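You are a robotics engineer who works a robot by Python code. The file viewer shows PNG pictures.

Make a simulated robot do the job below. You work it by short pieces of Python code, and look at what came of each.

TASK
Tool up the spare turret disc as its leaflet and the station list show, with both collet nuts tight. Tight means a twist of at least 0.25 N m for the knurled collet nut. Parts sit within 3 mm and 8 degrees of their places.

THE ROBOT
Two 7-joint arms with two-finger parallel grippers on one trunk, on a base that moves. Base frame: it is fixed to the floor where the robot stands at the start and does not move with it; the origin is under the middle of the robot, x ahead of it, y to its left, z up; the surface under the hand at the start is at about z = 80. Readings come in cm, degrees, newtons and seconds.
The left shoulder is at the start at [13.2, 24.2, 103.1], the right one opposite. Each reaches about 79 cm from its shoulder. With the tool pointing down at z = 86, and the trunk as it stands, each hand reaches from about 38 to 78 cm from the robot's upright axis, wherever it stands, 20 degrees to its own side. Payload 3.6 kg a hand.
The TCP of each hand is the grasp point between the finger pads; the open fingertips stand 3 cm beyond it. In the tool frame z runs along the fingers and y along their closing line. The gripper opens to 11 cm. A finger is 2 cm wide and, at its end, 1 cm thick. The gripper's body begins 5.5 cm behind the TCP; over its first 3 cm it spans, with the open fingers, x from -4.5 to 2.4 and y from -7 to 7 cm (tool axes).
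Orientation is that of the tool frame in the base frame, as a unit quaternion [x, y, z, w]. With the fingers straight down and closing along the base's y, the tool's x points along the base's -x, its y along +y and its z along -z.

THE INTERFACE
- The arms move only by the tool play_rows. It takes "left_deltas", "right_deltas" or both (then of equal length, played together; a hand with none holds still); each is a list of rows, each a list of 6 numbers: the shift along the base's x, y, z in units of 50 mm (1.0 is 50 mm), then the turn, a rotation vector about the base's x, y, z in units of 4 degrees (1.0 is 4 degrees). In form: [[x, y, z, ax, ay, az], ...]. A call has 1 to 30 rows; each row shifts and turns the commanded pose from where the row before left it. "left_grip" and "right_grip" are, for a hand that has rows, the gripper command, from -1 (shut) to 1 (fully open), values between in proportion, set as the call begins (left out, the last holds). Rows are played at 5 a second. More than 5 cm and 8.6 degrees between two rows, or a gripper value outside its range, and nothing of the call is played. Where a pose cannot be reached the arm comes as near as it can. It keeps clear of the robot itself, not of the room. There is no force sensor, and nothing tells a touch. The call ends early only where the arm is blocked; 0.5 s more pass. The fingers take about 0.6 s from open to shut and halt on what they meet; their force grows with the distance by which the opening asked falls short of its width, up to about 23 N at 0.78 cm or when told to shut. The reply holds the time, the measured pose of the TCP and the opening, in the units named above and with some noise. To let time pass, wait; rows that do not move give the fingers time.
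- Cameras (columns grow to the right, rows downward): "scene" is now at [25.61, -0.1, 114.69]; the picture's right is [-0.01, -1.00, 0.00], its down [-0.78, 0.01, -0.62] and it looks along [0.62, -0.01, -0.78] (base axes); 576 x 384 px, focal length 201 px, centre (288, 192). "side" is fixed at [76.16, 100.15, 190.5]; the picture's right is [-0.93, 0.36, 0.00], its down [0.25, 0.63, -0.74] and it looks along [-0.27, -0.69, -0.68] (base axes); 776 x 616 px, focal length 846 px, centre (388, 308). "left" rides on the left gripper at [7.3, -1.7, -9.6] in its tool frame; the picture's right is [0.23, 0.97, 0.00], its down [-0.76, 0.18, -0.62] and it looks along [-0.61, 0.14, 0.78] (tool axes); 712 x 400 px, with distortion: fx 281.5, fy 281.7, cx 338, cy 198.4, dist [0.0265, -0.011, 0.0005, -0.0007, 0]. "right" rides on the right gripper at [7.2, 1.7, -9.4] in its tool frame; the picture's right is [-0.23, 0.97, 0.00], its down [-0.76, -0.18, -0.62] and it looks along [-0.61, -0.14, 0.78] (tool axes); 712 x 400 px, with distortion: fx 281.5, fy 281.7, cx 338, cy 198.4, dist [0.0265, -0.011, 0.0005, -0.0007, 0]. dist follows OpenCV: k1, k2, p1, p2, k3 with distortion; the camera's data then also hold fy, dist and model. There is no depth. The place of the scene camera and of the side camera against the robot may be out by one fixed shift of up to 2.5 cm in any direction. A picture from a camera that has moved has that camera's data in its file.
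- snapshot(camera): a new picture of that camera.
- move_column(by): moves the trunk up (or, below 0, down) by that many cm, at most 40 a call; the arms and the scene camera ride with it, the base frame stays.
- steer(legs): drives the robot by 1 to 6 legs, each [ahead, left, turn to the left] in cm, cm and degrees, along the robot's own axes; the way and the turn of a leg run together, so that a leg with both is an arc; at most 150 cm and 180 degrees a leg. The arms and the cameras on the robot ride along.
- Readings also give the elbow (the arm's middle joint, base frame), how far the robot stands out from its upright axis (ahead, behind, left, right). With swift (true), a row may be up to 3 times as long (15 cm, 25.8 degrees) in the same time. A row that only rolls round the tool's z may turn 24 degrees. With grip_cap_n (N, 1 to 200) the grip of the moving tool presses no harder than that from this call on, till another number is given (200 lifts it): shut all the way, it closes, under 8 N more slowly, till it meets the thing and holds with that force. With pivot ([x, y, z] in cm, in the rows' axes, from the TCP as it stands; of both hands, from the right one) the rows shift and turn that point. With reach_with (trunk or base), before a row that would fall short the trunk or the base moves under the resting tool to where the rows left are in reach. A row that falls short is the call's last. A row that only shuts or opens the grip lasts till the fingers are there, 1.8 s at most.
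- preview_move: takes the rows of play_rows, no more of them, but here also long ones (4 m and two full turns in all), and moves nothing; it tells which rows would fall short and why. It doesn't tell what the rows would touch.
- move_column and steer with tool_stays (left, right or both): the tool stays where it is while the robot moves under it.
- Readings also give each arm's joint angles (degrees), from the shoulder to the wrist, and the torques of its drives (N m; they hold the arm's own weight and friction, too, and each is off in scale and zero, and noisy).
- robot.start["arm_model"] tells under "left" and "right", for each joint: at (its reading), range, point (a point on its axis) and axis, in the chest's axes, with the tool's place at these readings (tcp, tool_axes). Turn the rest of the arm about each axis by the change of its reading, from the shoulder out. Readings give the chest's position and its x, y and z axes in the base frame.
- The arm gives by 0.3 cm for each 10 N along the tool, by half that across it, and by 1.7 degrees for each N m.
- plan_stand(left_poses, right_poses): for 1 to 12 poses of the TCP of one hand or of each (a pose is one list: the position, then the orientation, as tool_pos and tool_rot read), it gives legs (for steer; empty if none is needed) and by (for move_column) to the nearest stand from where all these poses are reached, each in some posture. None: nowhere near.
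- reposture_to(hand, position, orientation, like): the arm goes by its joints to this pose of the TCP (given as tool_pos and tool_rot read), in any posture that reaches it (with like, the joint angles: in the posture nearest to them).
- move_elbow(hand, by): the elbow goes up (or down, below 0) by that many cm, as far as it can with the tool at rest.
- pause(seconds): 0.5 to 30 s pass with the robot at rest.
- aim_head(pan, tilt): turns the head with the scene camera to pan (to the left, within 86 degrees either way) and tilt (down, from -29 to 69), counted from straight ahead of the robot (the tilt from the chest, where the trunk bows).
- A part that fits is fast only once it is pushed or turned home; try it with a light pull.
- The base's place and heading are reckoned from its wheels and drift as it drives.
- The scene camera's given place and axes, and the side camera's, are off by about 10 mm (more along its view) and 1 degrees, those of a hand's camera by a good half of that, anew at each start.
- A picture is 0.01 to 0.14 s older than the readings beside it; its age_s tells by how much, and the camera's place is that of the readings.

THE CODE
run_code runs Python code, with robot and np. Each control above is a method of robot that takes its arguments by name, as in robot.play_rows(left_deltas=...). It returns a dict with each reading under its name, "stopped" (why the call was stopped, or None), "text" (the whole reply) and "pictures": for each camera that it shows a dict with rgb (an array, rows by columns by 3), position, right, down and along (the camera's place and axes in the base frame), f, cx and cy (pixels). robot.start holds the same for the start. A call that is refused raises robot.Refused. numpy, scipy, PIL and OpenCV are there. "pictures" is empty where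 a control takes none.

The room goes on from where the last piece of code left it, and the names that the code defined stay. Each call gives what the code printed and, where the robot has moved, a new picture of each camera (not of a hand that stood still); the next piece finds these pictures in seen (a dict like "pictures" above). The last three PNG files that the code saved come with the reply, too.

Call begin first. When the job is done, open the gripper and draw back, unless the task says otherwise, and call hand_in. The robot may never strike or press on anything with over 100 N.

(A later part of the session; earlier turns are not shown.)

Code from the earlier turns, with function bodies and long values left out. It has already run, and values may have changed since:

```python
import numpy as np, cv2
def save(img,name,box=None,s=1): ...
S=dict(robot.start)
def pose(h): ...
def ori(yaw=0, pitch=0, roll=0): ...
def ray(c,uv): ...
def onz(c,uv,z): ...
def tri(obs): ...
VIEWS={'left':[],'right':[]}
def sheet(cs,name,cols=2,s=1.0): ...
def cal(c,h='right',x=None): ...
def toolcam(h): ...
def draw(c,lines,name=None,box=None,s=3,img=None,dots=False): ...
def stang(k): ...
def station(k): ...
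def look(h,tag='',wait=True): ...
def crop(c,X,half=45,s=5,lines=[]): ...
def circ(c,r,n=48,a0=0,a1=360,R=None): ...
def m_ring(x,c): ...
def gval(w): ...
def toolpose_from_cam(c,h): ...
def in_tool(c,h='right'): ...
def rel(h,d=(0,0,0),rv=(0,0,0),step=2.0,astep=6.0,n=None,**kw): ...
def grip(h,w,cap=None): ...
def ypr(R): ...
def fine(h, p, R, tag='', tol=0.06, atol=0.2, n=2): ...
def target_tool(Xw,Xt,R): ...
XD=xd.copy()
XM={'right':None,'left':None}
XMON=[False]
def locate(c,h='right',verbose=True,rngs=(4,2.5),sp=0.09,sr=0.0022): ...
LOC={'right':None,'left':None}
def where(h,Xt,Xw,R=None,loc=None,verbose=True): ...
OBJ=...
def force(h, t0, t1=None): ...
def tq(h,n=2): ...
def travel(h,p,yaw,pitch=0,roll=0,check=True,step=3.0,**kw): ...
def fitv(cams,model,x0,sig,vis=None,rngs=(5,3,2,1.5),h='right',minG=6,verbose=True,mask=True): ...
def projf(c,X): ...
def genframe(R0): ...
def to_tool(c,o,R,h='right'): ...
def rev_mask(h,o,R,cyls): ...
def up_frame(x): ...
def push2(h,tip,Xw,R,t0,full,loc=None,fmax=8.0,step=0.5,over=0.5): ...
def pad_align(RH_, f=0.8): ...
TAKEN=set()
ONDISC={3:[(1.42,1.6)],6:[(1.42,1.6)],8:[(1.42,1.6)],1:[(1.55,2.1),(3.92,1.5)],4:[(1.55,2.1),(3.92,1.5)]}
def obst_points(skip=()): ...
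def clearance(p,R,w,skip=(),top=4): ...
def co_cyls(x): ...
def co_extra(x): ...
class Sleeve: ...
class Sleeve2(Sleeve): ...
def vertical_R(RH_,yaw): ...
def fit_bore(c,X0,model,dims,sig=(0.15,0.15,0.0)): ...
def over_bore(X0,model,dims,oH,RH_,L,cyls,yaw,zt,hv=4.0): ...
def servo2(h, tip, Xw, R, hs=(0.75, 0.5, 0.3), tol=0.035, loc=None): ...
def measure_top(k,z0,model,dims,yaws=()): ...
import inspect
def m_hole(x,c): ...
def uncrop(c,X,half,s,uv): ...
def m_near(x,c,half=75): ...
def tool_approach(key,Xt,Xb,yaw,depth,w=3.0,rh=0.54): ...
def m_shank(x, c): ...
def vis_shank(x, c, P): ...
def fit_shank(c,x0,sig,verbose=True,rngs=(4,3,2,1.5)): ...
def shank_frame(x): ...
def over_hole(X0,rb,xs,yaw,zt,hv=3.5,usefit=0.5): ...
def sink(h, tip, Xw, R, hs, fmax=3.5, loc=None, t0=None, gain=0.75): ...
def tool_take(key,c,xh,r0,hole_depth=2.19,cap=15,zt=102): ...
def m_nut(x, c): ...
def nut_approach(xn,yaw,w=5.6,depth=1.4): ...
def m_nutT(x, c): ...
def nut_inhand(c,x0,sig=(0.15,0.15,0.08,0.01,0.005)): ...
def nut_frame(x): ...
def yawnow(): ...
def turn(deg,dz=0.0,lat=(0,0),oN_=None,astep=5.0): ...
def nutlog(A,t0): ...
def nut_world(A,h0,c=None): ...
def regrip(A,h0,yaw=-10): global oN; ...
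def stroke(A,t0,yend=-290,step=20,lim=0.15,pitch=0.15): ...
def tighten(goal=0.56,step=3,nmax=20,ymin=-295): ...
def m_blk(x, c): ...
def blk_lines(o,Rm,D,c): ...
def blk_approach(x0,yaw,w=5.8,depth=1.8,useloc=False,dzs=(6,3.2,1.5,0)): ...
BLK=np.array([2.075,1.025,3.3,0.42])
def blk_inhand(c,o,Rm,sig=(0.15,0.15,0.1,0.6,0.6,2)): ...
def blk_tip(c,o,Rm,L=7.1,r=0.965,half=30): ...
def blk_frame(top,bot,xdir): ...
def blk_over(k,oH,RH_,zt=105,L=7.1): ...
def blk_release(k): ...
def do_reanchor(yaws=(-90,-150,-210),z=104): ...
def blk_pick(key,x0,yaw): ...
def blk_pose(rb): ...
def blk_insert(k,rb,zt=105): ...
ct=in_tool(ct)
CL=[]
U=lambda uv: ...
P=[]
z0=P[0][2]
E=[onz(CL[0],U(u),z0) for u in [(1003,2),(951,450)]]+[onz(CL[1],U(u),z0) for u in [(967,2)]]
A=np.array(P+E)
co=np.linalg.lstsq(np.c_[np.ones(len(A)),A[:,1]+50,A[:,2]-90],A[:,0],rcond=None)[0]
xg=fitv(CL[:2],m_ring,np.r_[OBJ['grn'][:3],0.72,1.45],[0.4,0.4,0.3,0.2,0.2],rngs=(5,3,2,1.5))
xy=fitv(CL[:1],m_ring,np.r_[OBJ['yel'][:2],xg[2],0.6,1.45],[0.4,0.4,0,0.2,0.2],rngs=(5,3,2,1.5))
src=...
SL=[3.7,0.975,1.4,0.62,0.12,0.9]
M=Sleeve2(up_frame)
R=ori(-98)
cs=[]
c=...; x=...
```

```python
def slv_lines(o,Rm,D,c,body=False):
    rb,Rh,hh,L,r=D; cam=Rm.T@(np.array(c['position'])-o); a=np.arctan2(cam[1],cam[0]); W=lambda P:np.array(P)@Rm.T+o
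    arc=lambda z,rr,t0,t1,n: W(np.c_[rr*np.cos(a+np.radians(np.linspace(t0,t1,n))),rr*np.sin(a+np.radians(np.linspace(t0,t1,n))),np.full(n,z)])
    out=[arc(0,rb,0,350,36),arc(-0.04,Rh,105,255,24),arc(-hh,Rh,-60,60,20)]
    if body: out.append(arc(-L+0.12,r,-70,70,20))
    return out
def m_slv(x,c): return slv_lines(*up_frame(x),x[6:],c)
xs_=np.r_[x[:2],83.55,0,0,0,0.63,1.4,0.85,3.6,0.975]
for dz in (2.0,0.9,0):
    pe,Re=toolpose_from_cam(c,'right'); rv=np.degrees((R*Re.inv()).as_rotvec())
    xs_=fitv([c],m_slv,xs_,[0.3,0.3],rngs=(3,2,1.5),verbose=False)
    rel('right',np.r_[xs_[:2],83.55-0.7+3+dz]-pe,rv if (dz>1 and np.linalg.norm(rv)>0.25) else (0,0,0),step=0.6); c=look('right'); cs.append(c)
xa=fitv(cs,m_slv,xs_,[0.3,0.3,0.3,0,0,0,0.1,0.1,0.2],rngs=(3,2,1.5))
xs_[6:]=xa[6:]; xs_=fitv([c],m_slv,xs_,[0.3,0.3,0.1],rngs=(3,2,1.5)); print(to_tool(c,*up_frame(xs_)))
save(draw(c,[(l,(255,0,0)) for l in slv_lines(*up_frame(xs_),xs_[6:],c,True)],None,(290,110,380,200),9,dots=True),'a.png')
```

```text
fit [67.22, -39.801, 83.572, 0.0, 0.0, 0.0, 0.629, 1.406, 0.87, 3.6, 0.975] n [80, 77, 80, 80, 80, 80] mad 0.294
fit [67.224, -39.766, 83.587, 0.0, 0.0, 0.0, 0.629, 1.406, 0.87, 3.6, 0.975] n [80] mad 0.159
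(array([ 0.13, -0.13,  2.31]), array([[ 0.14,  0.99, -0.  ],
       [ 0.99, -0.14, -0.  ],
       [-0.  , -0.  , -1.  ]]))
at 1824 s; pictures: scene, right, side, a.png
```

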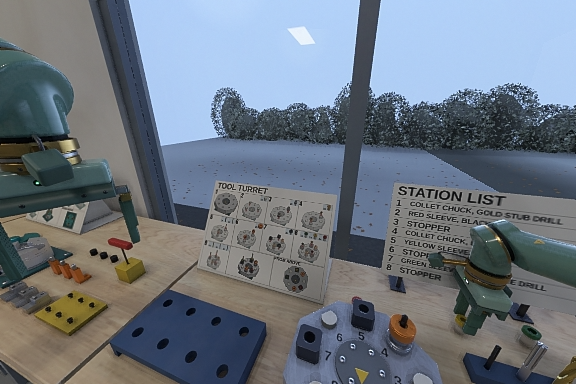

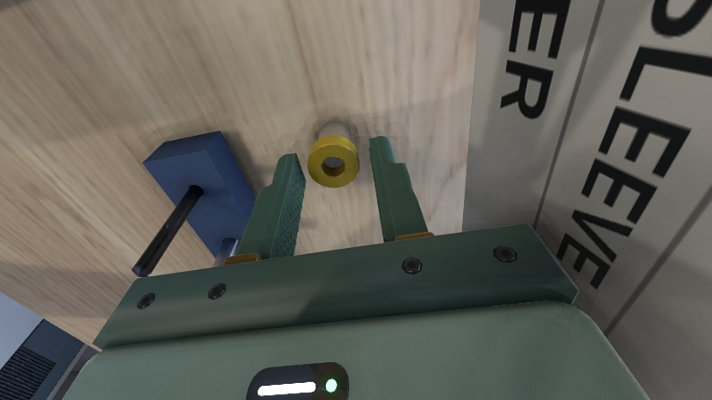

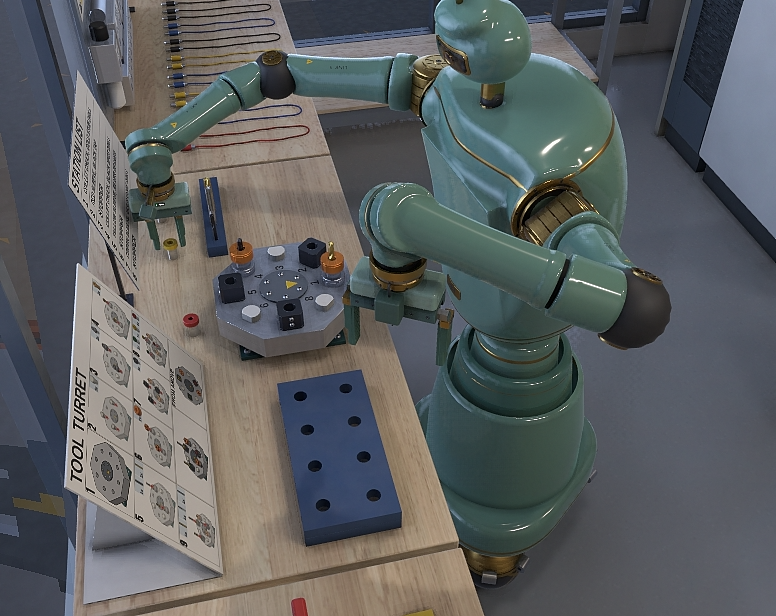

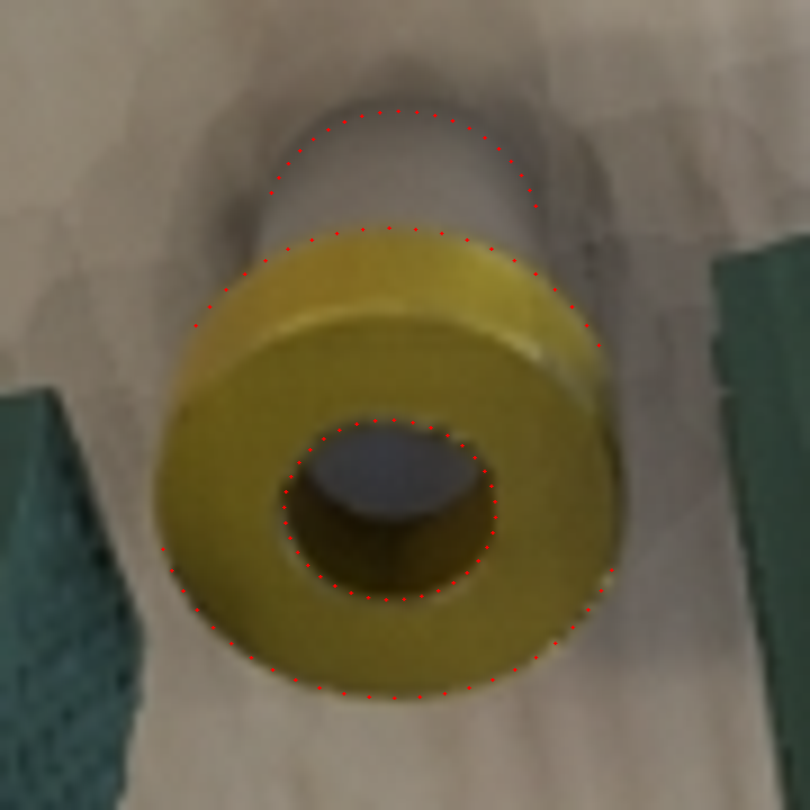

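```python
def slv_inhand(c,o,Rm,D,sig=(0.15,0.15,0.05,0.3,0.3),body=False):
    u=Rm[:,2]; xa=np.array([1.,0,0])-u*u[0]; xa/=np.linalg.norm(xa); Rm=np.c_[xa,np.cross(u,xa),u]
    fr=genframe(Rm); mm=lambda x,c_: slv_lines(*fr(x),D,c_,body); ct=in_tool(c)
    def vis(x,c_,P): return ~((np.abs(P[:,1]-x[1])>D[1]-0.3))
    x=fitv([ct],mm,np.r_[o,0,0,0],sig,vis,rngs=(3,2,1.5),mask=False,minG=4)
    return (*fr(x),draw(ct,[(l,(255,0,0)) for l in slv_lines(*fr(x),D,ct,True)],None,(290,110,380,200),7,dots=True))
def slv_centre(c,xs_,tol=0.07):
    for i in range(3):
        o,Rm=to_tool(c,*up_frame(xs_))
        if abs(o[1]+0.03)<tol and abs(o[0])<0.2: break
        Re=toolpose_from_cam(c,'right')[1]; rel('right',Re.apply([o[0],o[1]+0.03,0])*0.8); c=look('right')
        xs_=fitv([c],m_slv,xs_,[0.3,0.3,0.03],rngs=(3,2,1.5),verbose=False)
    o,Rm=to_tool(c,*up_frame(xs_)); print('pre',o,Rm[:,2]); return c,xs_,o,Rm
c,xs_,o,Rm=slv_centre(c,xs_); DY=xs_[6:].copy()
print('w',grip('right',0,cap=12)); TAKEN.add('yel')
rel('right',[0,0,1.0],step=0.5); rel('right',[-0.5,0,3],step=1); travel('right',[64,-38,102],-98)
c=look('right'); oS,RS,im=slv_inhand(c,o,pad_align(Rm),DY); print(oS,RS[:,2])
save(im,'a.png')
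for yaw in (-8,-30,-60,-98,-130,-188,-278): print(yaw,clearance(station(5)+[0,0,3.4+0.87+2.3],ori(yaw),3.9,('st5',),3))
```

```text
pre [ 0.07 -0.05  2.23] [-0. -0. -1.]
w 2.7
right t 1830.3 pos [ 64.   -38.24 101.62] ypr [-97.7   0.1   0.1] w 2.68 J [124.9, 39.1, -109.6, 72.3, -107.8, 110.0, -87.0] stop None
fit [0.066, -0.054, 2.29, -0.147, 0.148, 0.0] n [67] mad 0.135
[ 0.07 -0.05  2.29] [-0. -0. -1.]
Traceback (most recent call last):
  File "code157", line 19, in <module>
    for yaw in (-8,-30,-60,-98,-130,-188,-278): print(yaw,clearance(station(5)+[0,0,3.4+0.87+2.3],ori(yaw),3.9,('st5',),3))
                                                                    ~~~~~~~^^^
  File "code24", line 4, in station
    a=np.radians(stang(k)); return np.array([DC[0]+RS*np.cos(a),DC[1]+RS*np.sin(a),ZD])
                                   ~~~~~~~~^^^^^^^^^^^^^^^^^^^^^^^^^^^^^^^^^^^^^^^^^^^^
ValueError: setting an array element with a sequence. The requested array has an inhomogeneous shape after 1 dimensions. The detected shape was (3,) + inhomogeneous part.
at 1831 s; pictures: scene, right, side, a.png
```

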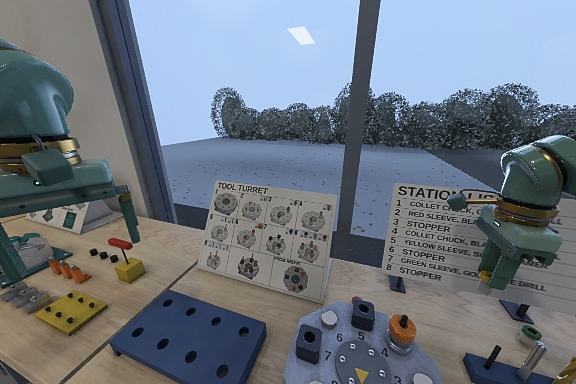

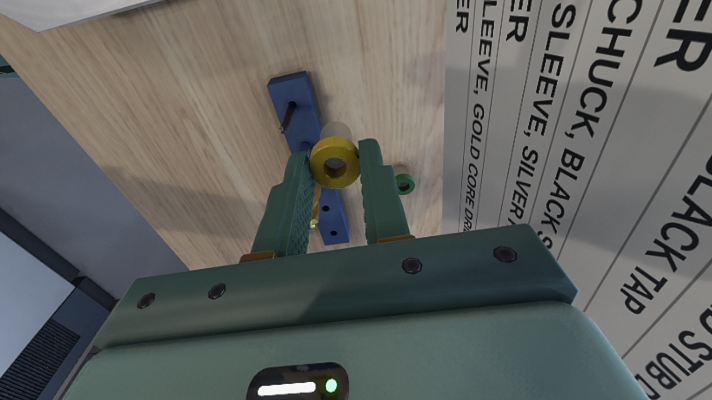

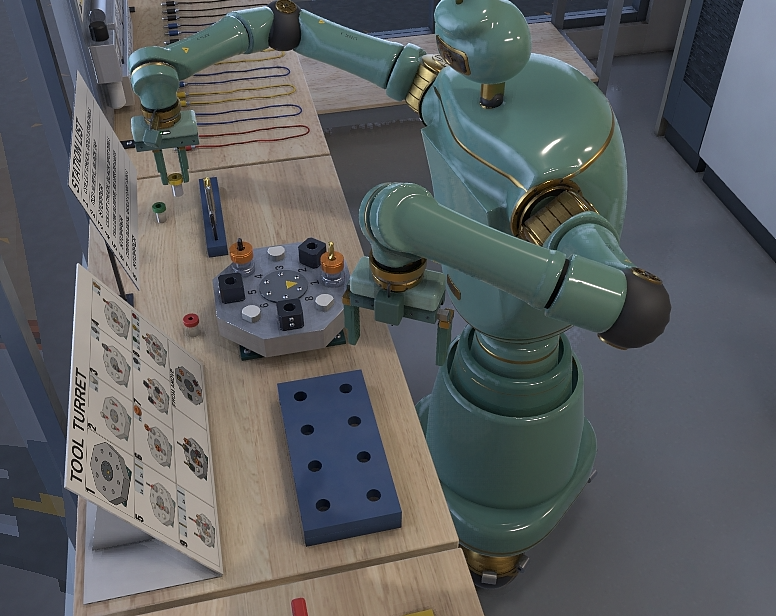

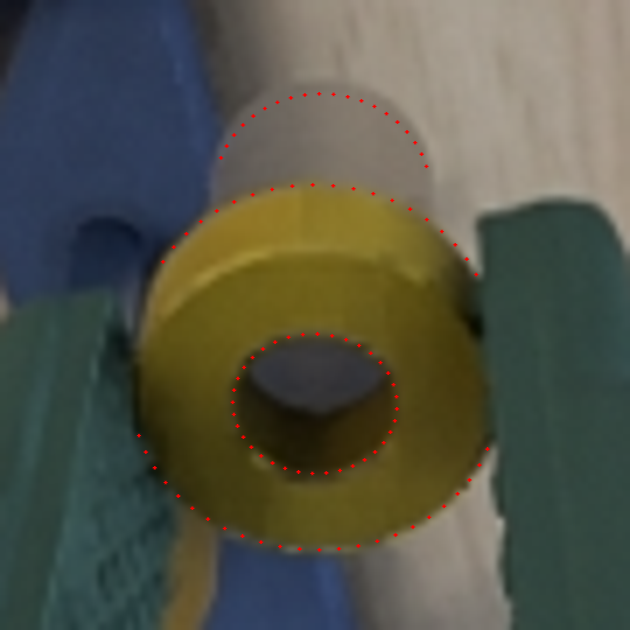

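```python
RSl=RS.copy(); RS=float(XD[0]); print(RS,station(5))
import types
used={}
for n,f in list(globals().items()):
    if isinstance(f,types.FunctionType) and f.__globals__ is globals():
        def names(co):
            s=set(co.co_names)
            for k in co.co_consts:
                if isinstance(k,types.CodeType): s|=names(k)
            return s
        for g in names(f.__code__):
            if g in globals() and not callable(globals()[g]) and not isinstance(globals()[g],types.ModuleType) and len(g)<=3: used.setdefault(g,[]).append(n)
print({k:v[:4] for k,v in used.items()})
def slv_end(c,o,Rm,D,freeL=True,sig=(0.3,0.08)):
    ct=in_tool(c)
    def mm(x,c_):
        D2=np.array(D,float); D2[3]=x[0]; return slv_lines(o+[x[2],x[1],0],Rm,D2,c_,True)[3:]
    x=fitv([ct],mm,[D[3],0,0],[0.4,0.06,0] if freeL else [0,0.06,0.2],rngs=(3,2,1.5),mask=False,minG=3); return x
print('held',slv_end(c,oS,RSl,DY)); cpre=VIEWS['right'][-2]; print('pre',slv_end(cal(cpre,'right'),o,Rm,DY))
for yaw in (-8,-30,-60,-98,-130,-188,-278): print(yaw,clearance(station(5)+[0,0,3.4+0.87+2.3],ori(yaw),3.9,('st5',),3))
```

```text
9.140571912747264 [ 59.67 -15.68  87.43]
{'S': ['upd', 'pose', 'brief', 'chest'], 'T': ['Rc', 'chest', 'ik', 'iks'], 'AMn': ['fk', 'ik', 'iks'], 'r_': ['ik', 'ba', 'ba2', 'pnp'], 'SR': ['q'], 'CAL': ['cal'], 'GM': ['valid_mask', 'do_reanchor'], 'x': ['ba', 'ba2', 'pnp', 'fitmodel'], 'c_': ['discres', 'circ', 'fitmodel', 'holepoly'], 'Hs': ['discres'], 'DA': ['stang', 'shift_world', 'reanchor'], 'DC': ['station', 'holepoly', 'm_disc', 'shift_world'], 'RS': ['station'], 'ZD': ['station', 'reanchor', 'he_res', 'release_stopper'], 'XM': ['gmask', 'place_stopper', 'release_stopper', 'over_station'], 'xs1': ['probe'], 'DIG': ['locate', 'shift_world', 'do_reanchor'],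 'XD': ['locate', 'do_reanchor'], 'LOC': ['where', 'servo', 'over_bore', 'servo2'], 'OBJ': ['shift_world', 'pick_stopper', 'loc_rack', 'swing_up'], 'FD': ['shift_world', 'reanchor'], 'h': ['he_res'], 'HE': ['he_res'], 'q0': ['ikp'], 'CH': ['inhand_chuck', 'world_lie', 'pick_upright', 'inhand_up'], 'XK': ['loc_rack', 'swing_up'], 'oH': ['lay_on_rack'], 'GP': ['tilt_regrip'], 'NUT': ['m_nutT', 'nut_world', 'regrip'], 'oN': ['turn', 'nutlog', 'regrip'], 'BLK': ['blk_inhand', 'blk_release']}
fit [3.941, -0.006, 0.0] n [20] mad 0.102
held [ 3.94 -0.01  0.  ]
fit [3.828, -0.115, 0.0] n [20] mad 0.231
pre [ 3.83 -0.12  0.  ]
-8 [(1.18, 'st4_2', 'fing-'), (2.4, 'st4_1', 'tip-'), (2.7, 'st4_0', 'tip-')]
-30 [(1.25, 'st4_2', 'fing-'), (2.56, 'st4_1', 'tip-'), (2.8, 'st4_3', 'fing-')]
-60 [(1.34, 'st4_2', 'fing-'), (2.47, 'st4_1', 'tip-'), (2.75, 'st4_0', 'tip-')]
-98 [(3.32, 'st4_2', 'tip-'), (3.49, 'hub', 'tip-'), (3.57, 'disc', 'tip+')]
-130 [(3.29, 'st6_0', 'tip-'), (3.46, 'hub', 'tip-'), (3.57, 'disc', 'tip+')]
-188 [(1.18, 'st4_2', 'fing+'), (2.4, 'st4_1', 'tip+'), (2.7, 'st4_0', 'tip+')]
-278 [(3.32, 'st4_2', 'tip+'), (3.49, 'hub', 'tip+'), (3.57, 'disc', 'tip+')]
at 1831 s; pictures: none, as the robot has not moved
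```

```python
def slv_tip(c,oS,Rs,D,L=3.8):
    D2=np.array(D,float); D2[3]=L; x=slv_end(c,oS,Rs,D2,freeL=False)
    bot=oS-Rs[:,2]*L+[x[2],x[1],0]; print('top',oS,'end',bot); return bot
def slv_insert(k,oS,Rs,D,tip,yaw,zt=104.5,full=2.93):
    X0=station(k)+[0,0,3.4]
    u=Rs[:,2]*0.6+0.4*(oS-tip)/np.linalg.norm(oS-tip); u/=np.linalg.norm(u); xa=np.array([1.,0,0])-u*u[0]; Rm=np.c_[xa,np.cross(u,xa),u]
    R=vertical_R(Rm,yaw); y_,p_,r_=ypr(R)
    XM['right']=rev_mask('right',oS,Rm,[(-0.9,0,1.42),(-3.9,-0.9,1.0)])
    pp=target_tool(X0,tip,R); pp[2]=zt; rel('right',[0,0,zt-pose('right')[0][2]],step=1.5)
    if not travel('right',pp,y_,p_,r_,step=2.5): return
    e,rv=where('right',tip,X0+[0,0,5],R); rel('right',e-np.cross(np.radians(rv),R.apply(tip)),rv,step=1.0)
    e,rv=where('right',tip,X0+[0,0,2.5],R); c=LOC['right']
    XMON[0]=True
    try: x=fitv([c],m_blk,np.r_[X0,stang(k),0,0,BLK],[0.05,0.05,0,2],rngs=(2,1.5),minG=4)
    finally: XMON[0]=False
    print('bore offset',x[:3]-X0); im0=crop(c,X0,45,7,[(circ(x[:3],1.02),(255,0,0))]); Xb=(X0+x[:3])/2
    rel('right',e*[0.8,0.8,1],step=0.7)
    e,rv=where('right',tip,Xb+[0,0,1.4],R); rel('right',e*[0.8,0.8,1],step=0.5)
    ok,t0,e=sink('right',tip,Xb,R,(1.0,0.7,0.45,0.25,0.05,-0.2,-0.45,-0.7),gain=0.65,fmax=3.0)
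    d=None
    if ok: d,cmd=push2('right',tip,Xb,R,t0,full,fmax=6.0,step=0.5,over=0.7)
    c=LOC['right']; sheet([im0,crop(c,Xb,45,7,[])],'a.png')
    return R,Xb,d
tip=slv_tip(c,oS,RSl,DY)
travel('right',[63,-28,104.5],-98)
R,Xb,d=slv_insert(5,oS,RSl,DY,tip,-98)
```

```text
fit [3.8, 0.013, 0.052] n [20] mad 0.104
top [ 0.07 -0.05  2.29] end [ 0.12 -0.03  6.09]
right t 1832.0 pos [ 63.15 -28.   104.87] ypr [-98.3   0.1  -0.1] w 2.68 J [126.5, 28.1, -106.0, 72.3, -106.2, 113.0, -76.7] stop None
right t 1834.2 pos [ 59.78 -15.97 104.6 ] ypr [-97.9   0.4  -0.2] w 2.68 J [124.8, 15.8, -100.9, 74.7, -105.0, 111.8, -61.2] stop None
  need [0.016, 0.168, -2.56] rot [ 0.13 -0.43 -0.09] tq [18.08, 1.32, 9.41, -1.6, -0.05, -0.07, 0.03]
  need [-0.033, -0.139, -2.544] rot [ 0.    0.04 -0.1 ] tq [18.73, 0.91, 9.83, -1.87, -0.04, -0.05, 0.02]
fit [59.674, -15.664, 90.825, 353.111, 0.0, 0.0, 2.075, 1.025, 3.3, 0.42] n [85] mad 0.149
bore offset [0.   0.02 0.  ]
  need [-0.015, 0.083, -1.0] rot [-0.06  0.04 -0.1 ] tq [18.29, 1.57, 9.75, -1.66, -0.02, -0.01, 0.01]
  h 0.95 lat [-0.013, 0.006] F [ 0.3 -1.   0.2] rot [-0.07  0.05 -0.1 ]
  h 0.71 lat [0.03, 0.106] F [-0.4 -1.2  0.4] rot [-0.02  0.05 -0.09]
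  h 0.43 lat [0.024, -0.014] F [ 0.4 -0.4  0.1] rot [-0.07  0.02 -0.08]
  h 0.25 lat [-0.027, -0.124] F [ 0.4 -0.3 -0. ] rot [-0.1   0.03 -0.08]
  h 0.12 lat [0.014, -0.015] F [-1.  -2.4  0.6] rot [-0.1   0.03 -0.06]
  h -0.21 lat [0.055, 0.077] F [ 0.  -1.8  0.4] rot [-0.07  0.02 -0.07]
  h -0.44 lat [0.031, 0.052] F [ 0.2 -0.9  0. ] rot [-0.03  0.05 -0.08]
  h -0.73 lat [0.061, 0.055] F [ 2.9 -0.3  1.8] rot [-0.12  0.31 -0.13]
  cmd 1.22 depth 1.26 lat [0.032, -0.021] F [ 0.1 -3.2  1. ] rot [ 0.02  0.02 -0.09]
  cmd 1.72 depth 1.71 lat [0.011, 0.038] F [ 0.7 -0.  -0.1] rot [ 0.02 -0.01 -0.12]
  cmd 2.22 depth 2.2 lat [-0.002, -0.006] F [-0.1 -2.3  0. ] rot [ 0.1   0.01 -0.13]
  cmd 2.72 depth 2.8 lat [0.015, -0.053] F [ 1. -2.  1.] rot [ 0.    0.15 -0.12]
  cmd 2.87 depth 2.98 lat [0.025, -0.038] F [ 1.1 -2.   1.1] rot [-0.    0.14 -0.11]
  cmd 3.02 depth 2.98 lat [0.027, -0.039] F [ 2.2 -0.7  3. ] rot [-0.03  0.17 -0.1 ]
  cmd 3.17 depth 3.02 lat [0.026, -0.027] F [ 2.7 -0.9  7.2] rot [-0.07  0.21 -0.08]
at 1866 s; pictures: scene, right, side, a.png
```

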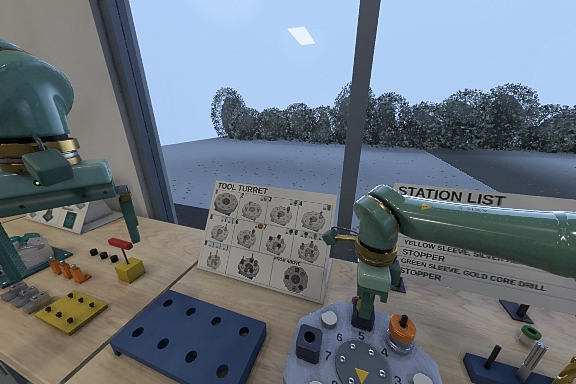

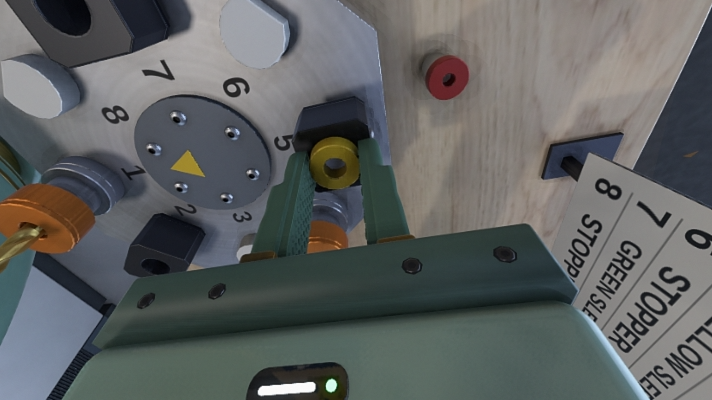

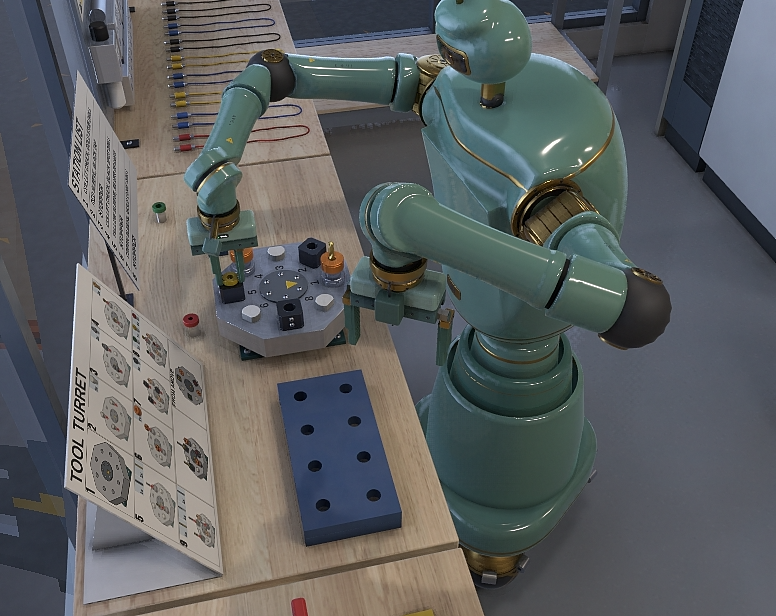

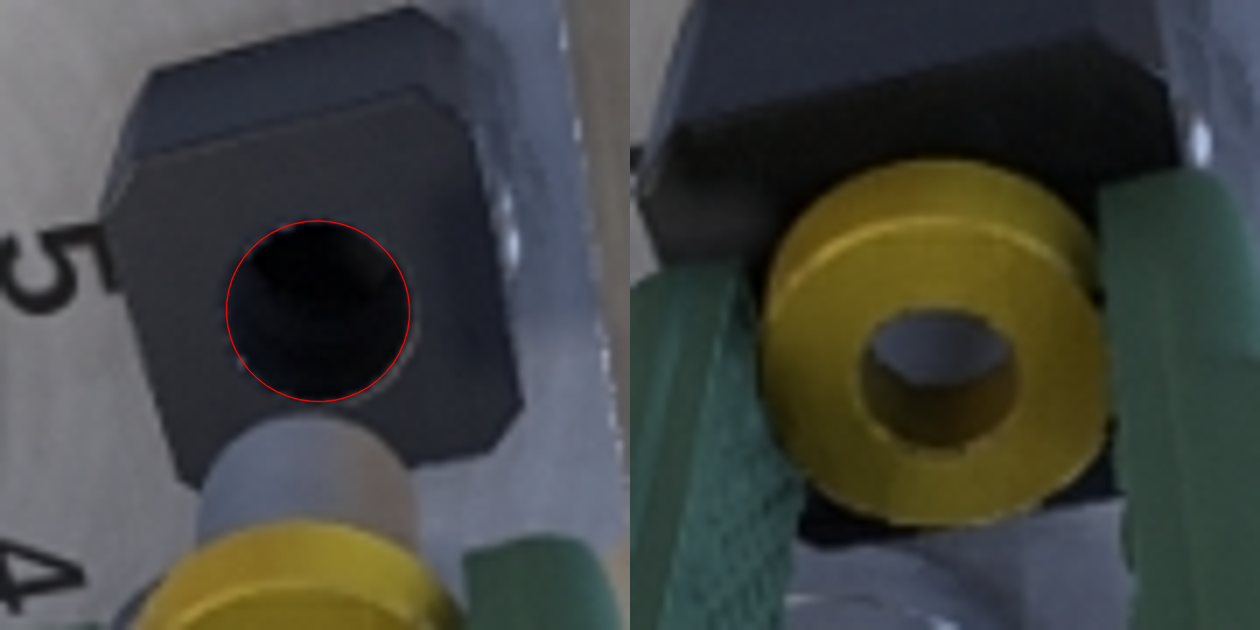

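```python
def slv_release(k,D):
    rel('right',[0,0,0.15]); grip('right',4.2); XM['right']=None
    rel('right',[0,0,3.5],step=1.0); c=locate(look('right'),verbose=False)
    x=fitv([c],m_slv,np.r_[station(k)+[0,0,4.25],0,0,0,D],[0.04,0.04,0.3],rngs=(3,2,1.5)); print('top',x[:3]-station(k))
    ONDISC[k]=[(3.45,2.7),(4.3,1.42)]; OBJ['top%d'%k]=np.r_[x[:3],0]
    return draw(c,[(l,(255,0,0)) for l in m_slv(x,c)],None,np.r_[projf(c,x[:3])-[45,55],projf(c,x[:3])+[45,35]],7,dots=True)
im0=slv_release(5,DY)
rel('right',[0,0,103-pose('right')[0][2]])
Rg=ori(-98,0,13); G=np.array([OBJ['grn'][0],OBJ['grn'][1],83.6]); zt_=Rg.apply([0,0,1])
pg=G-Rg.apply([0,0,2.3]); print(pg,[clearance(pg-zt_*s,Rg,3.8,('grn',),2) for s in (0,3,6,9,12)])
travel('right',[62,-38,102],-98,grip=gval(3.8))
p=pg-zt_*14; travel('right',p,-98,0,13)
DG=np.r_[0.73,DY[1:3],3.8,0.975]; xs_=np.r_[G,0,0,0,DG]; cs=[]
for s in (9,5.5):
    c=fine('right',xs_[:3]-Rg.apply([0,0,2.3+s]),Rg,n=1); cs.append(c); xs_=fitv([c],m_slv,xs_,[0.4,0.4],rngs=(5,3,1.5))
sheet([im0,draw(c,[(l,(255,0,0)) for l in m_slv(xs_,c)],None,np.r_[projf(c,xs_[:3])-[45,55],projf(c,xs_[:3])+[45,35]],7,dots=True)],'a.png')
```

```text
fit [59.65, -15.708, 91.69, 0.0, 0.0, 0.0, 0.629, 1.406, 0.87, 3.6, 0.975] n [80] mad 0.118
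top [-0.02 -0.03  4.26]
[ 66.69 -52.88  85.84] [[(0.88, 'list', 'fing+'), (2.83, 'core_t', 'body')], [(1.57, 'list', 'fing+'), (3.37, 'core_t', 'body')], [(2.72, 'list', 'tip+'), (4.78, 'core_t', 'fing-')], [(4.11, 'list', 'tip+'), (4.95, 'core_t', 'fing-')], [(5.49, 'list', 'tip+'), (5.98, 'core_t', 'tip-')]]
right t 1872.8 pos [ 62.02 -38.13 102.19] ypr [-98.1  -0.2   0.1] w 3.76 J [127.2, 42.6, -110.2, 79.2, -107.1, 109.4, -83.2] stop None
right t 1874.2 pos [ 63.45 -52.25  99.51] ypr [-97.9  -0.2  13.1] w 3.76 J [125.1, 58.6, -110.5, 78.8, -113.0, 94.9, -91.5] stop None
fine [ 64.85 -52.71  94.71] [-98.02  -0.05  13.02] err [-0.17  0.11 -0.1 ] [-0.04  0.03  0.02]
fit [67.271, -53.045, 83.6, 0.0, 0.0, 0.0, 0.73, 1.406, 0.87, 3.8, 0.975] n [80] mad 0.13
fine [ 65.49 -52.84  91.11] [-98.02  -0.    12.98] err [0.04 0.04 0.09] [-0.01 -0.02  0.02]
fit [67.217, -53.119, 83.6, 0.0, 0.0, 0.0, 0.73, 1.406, 0.87, 3.8, 0.975] n [80] mad 0.132
at 1878 s; pictures: scene, right, side, a.png
```

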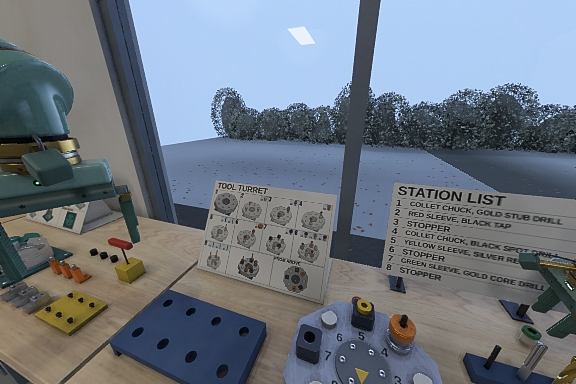

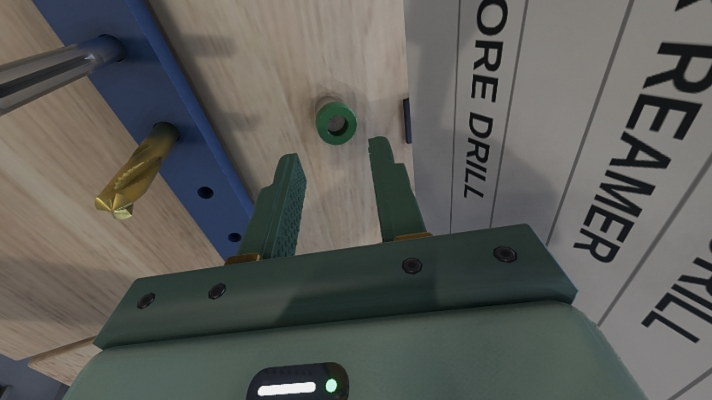

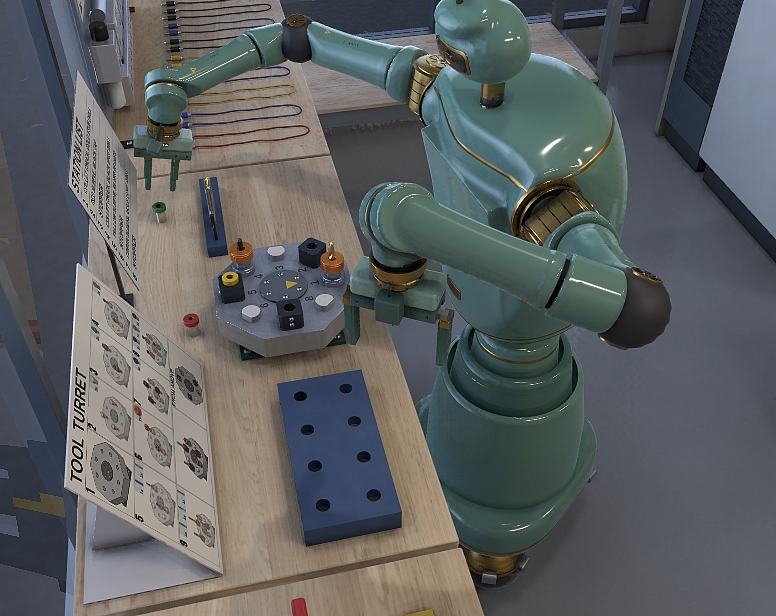

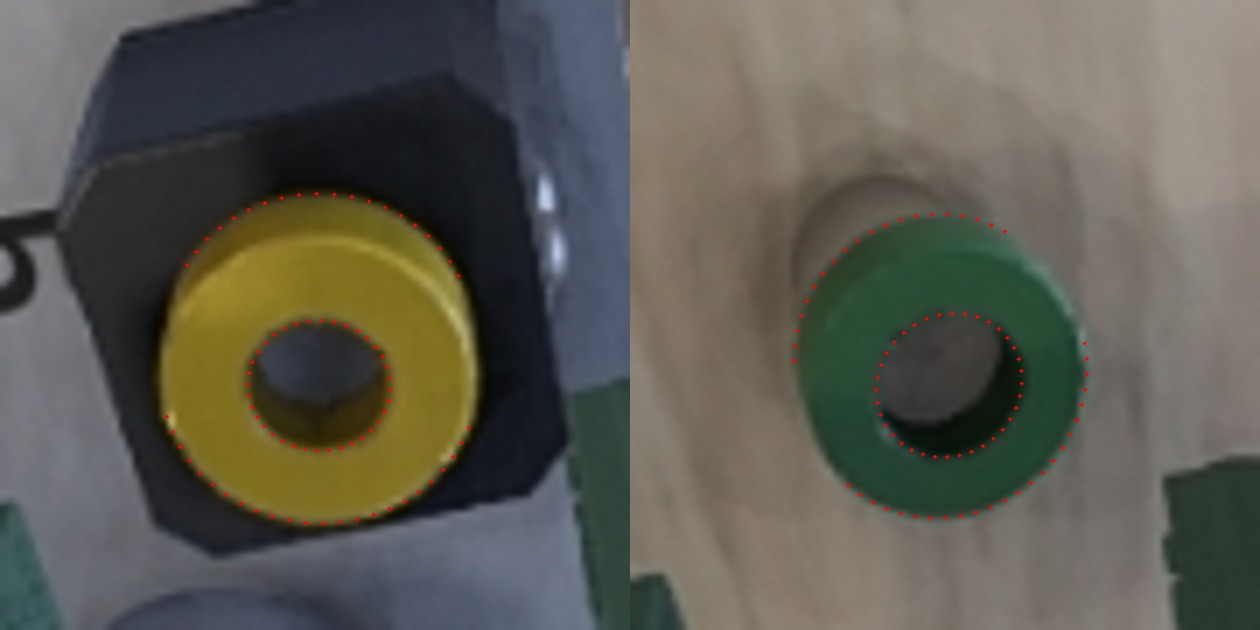

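```python
oG=np.array([0,0.07,2.1])
for s in (2.6,1.2,0):
    pe,Re=toolpose_from_cam(c,'right'); rv=np.degrees((Rg*Re.inv()).as_rotvec())
    rel('right',xs_[:3]-Rg.apply(oG+[0,0,s])-pe,rv if (s>1 and np.linalg.norm(rv)>0.25) else (0,0,0),step=0.6); c=look('right')
    xs_=fitv([c],m_slv,xs_,[0.3,0.3,0.03],rngs=(3,2,1.5),verbose=False); print(to_tool(c,*up_frame(xs_))[0])
for i in range(3):
    o,Rm=to_tool(c,*up_frame(xs_)); d=o-oG
    if abs(d[1])<0.07 and abs(d[0])<0.2 and abs(d[2])<0.2: break
    rel('right',Rg.apply(d)*0.8); c=look('right'); xs_=fitv([c],m_slv,xs_,[0.3,0.3,0.03],rngs=(3,2,1.5),verbose=False)
o,Rm=to_tool(c,*up_frame(xs_)); print('pre',o,Rm[:,2])
im0=draw(c,[(l,(255,0,0)) for l in slv_lines(*up_frame(xs_),DG,c,True)],None,(290,110,380,200),7,dots=True)
print('w',grip('right',0,cap=8)); TAKEN.add('grn')
rel('right',Rg.apply([0,0,-1.0]),step=0.5); c=look('right'); print(S['right_width'])
oS,RSl,im1=slv_inhand(c,o,Rm,DG,sig=(0.15,0.2,0.1,8,2),body=True); print(oS,RSl[:,2])
sheet([im0,im1],'a.png')
```

```text
[-0.04  0.05  4.6 ]
[-0.01  0.06  3.49]
[0.02 0.16 2.05]
pre [0.05 0.08 2.05] [ 0.    0.22 -0.97]
w 2.89
2.89
fit [0.08, 0.059, 2.057, 1.061, 0.169, 0.0] n [76] mad 0.087
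[0.08 0.06 2.06] [ 0.    0.24 -0.97]
at 1887 s; pictures: scene, right, side, a.png
```

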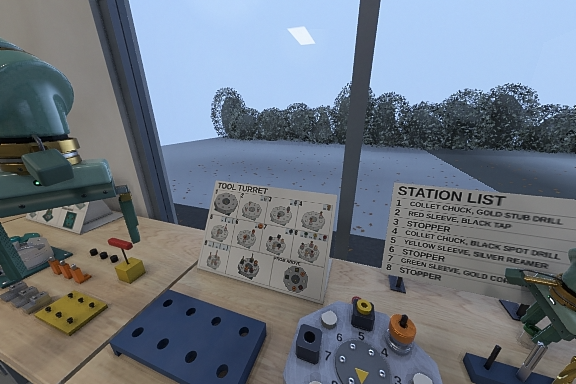

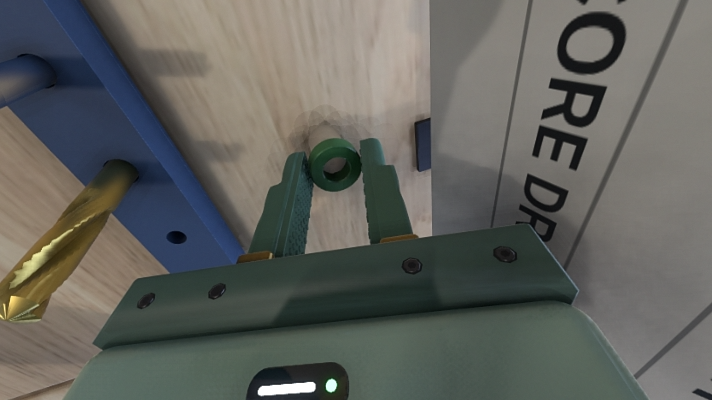

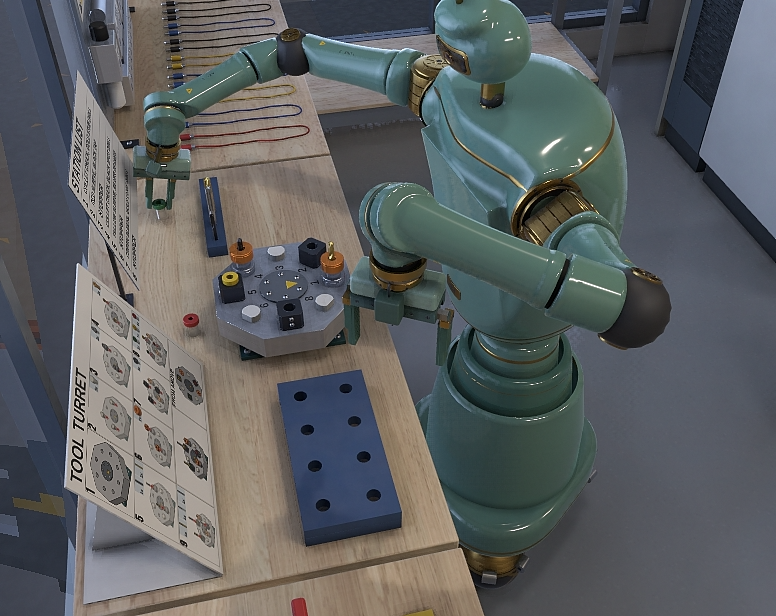

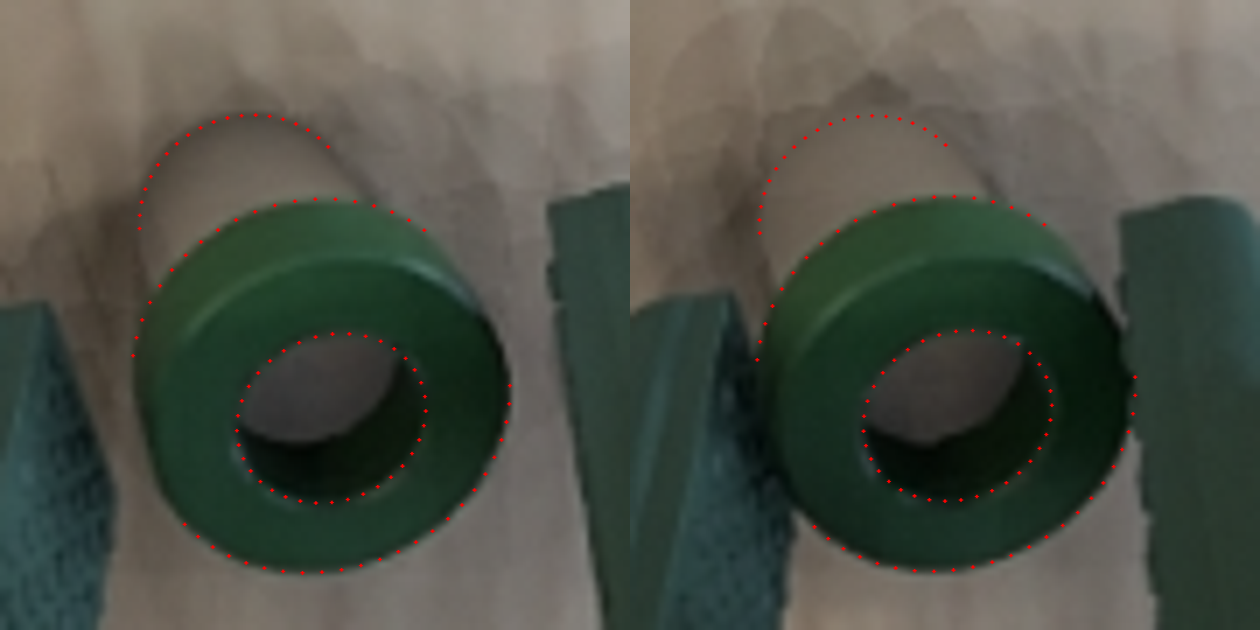

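```python
Gd=np.array([67.8,-33.0,83.6]); pd=Gd-Rg.apply(oS)
print(clearance(pd,Rg,4.0,()),clearance(Gd+[0,0,2.3],ori(-98),3.9,()))
rel('right',Rg.apply([0,0,-4.0]),step=0.8); print(S['right_width'])
p=pose('right')[0]; print([clearance(p+(pd+[0,0,5]-p)*f,Rg,2.9,(),1) for f in (0,0.25,0.5,0.75,1)])
travel('right',pd+[0,0,5],-98,0,13,step=1.2)
c=look('right'); o2,R2,im1=slv_inhand(c,oS,RSl,DG,sig=(0.15,0.2,0.1,8,2),body=True); print(o2,R2[:,2],S['right_width'])
pe,Re=toolpose_from_cam(c,'right'); print('axis in world',Re.apply(R2[:,2]))
save(im1,'a.png')
```

```text
[(2.96, 'list', 'fing+'), (3.07, 'tap_t', 'body'), (4.67, 'toolrack', 'fing-'), (5.78, 'st4_3', 'wrist')] [(1.62, 'list', 'body'), (4.79, 'tap_t', 'body'), (5.24, 'toolrack', 'tip-'), (8.0, 'ream_t', 'body')]
2.89
[[(2.35, 'list', 'tip+')], [(2.67, 'list', 'tip+')], [(3.0, 'list', 'tip+')], [(3.33, 'list', 'tip+')], [(3.65, 'list', 'tip+')]]
right t 1892.4 pos [ 67.03 -32.93  90.58] ypr [-98.    0.   12.8] w 2.89 J [110.3, 36.8, -105.4, 80.2, -117.4, 85.9, -62.2] stop None
fit [0.092, 0.049, 2.028, -0.719, -0.304, 0.0] n [71] mad 0.113
[0.09 0.05 2.03] [-0.    0.23 -0.97] 2.89
axis in world [ 0.01 -0.    1.  ]
at 1893 s; pictures: scene, right, side, a.png
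```

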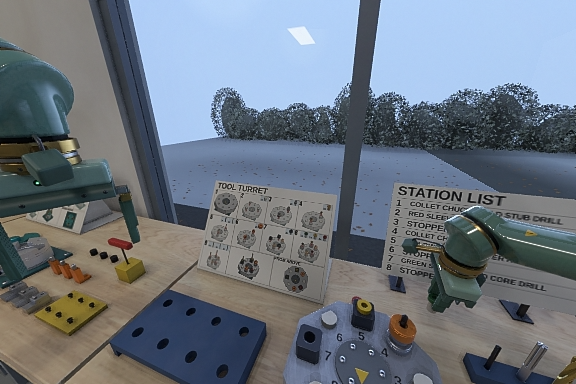

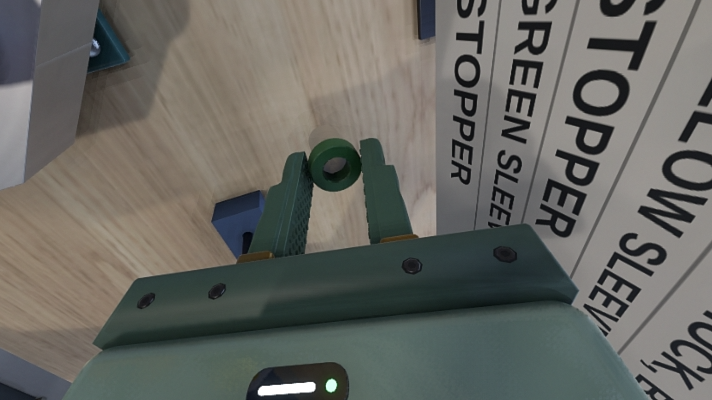

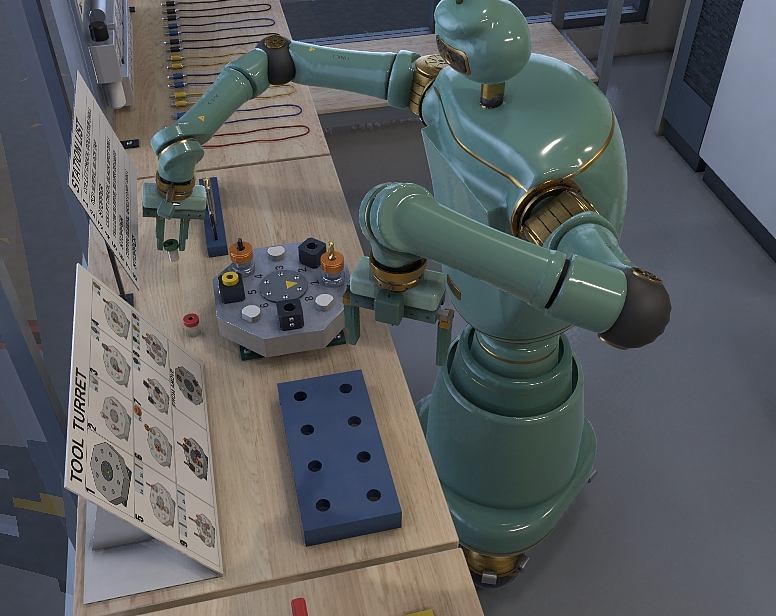

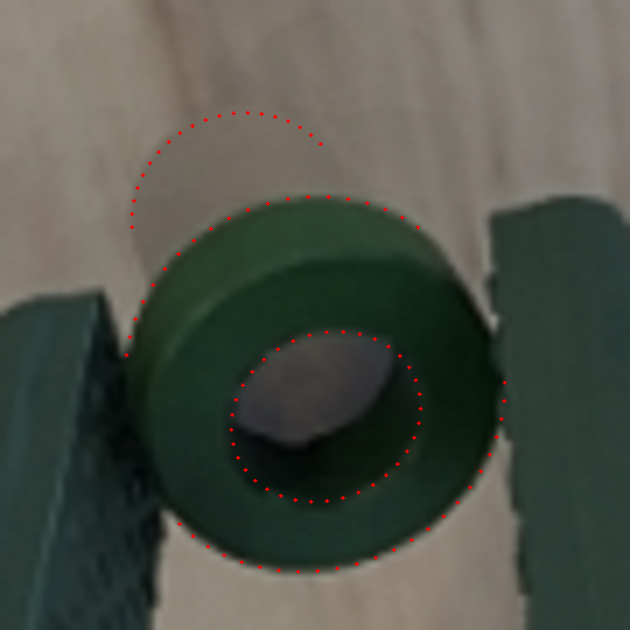

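```python
ztop=lambda c: (lambda pe,Re:(pe+Re.apply(o2))[2])(*toolpose_from_cam(c,'right'))
rel('right',[0,0,84.6-ztop(c)],step=0.8); c=look('right'); print(ztop(c))
rel('right',[0,0,84.05-ztop(c)],step=0.3); c=look('right'); t0=tq('right',3); print(ztop(c))
for i in range(8):
    rel('right',[0,0,-0.12]); c=look('right'); F=force('right',t0,tq('right',2)); print(round(ztop(c),2),np.round(F,1),S['right_width'])
    if F[2]>1.8 or ztop(c)<83.4: break
o3,R3,im1=slv_inhand(c,o2,R2,DG,sig=(0.15,0.2,0.2,8,2),body=True); print(o3,R3[:,2])
save(im1,'a.png')
```

```text
84.53958110206477
84.03787747360614
84.02 [ 1.5  0.2 -1. ] 2.89
83.93 [ 1.4  0.2 -0.7] 2.89
83.7 [ 0.8  0.1 -0.2] 2.89
83.65 [ 1.1  0.1 -0.7] 2.89
83.6 [-0.  -0.7  3.9] 2.89
fit [0.119, 0.061, 1.978, -0.884, -0.246, 0.0] n [73] mad 0.169
[0.12 0.06 1.98] [-0.01  0.21 -0.98]
at 1905 s; pictures: scene, right, side, a.png
```

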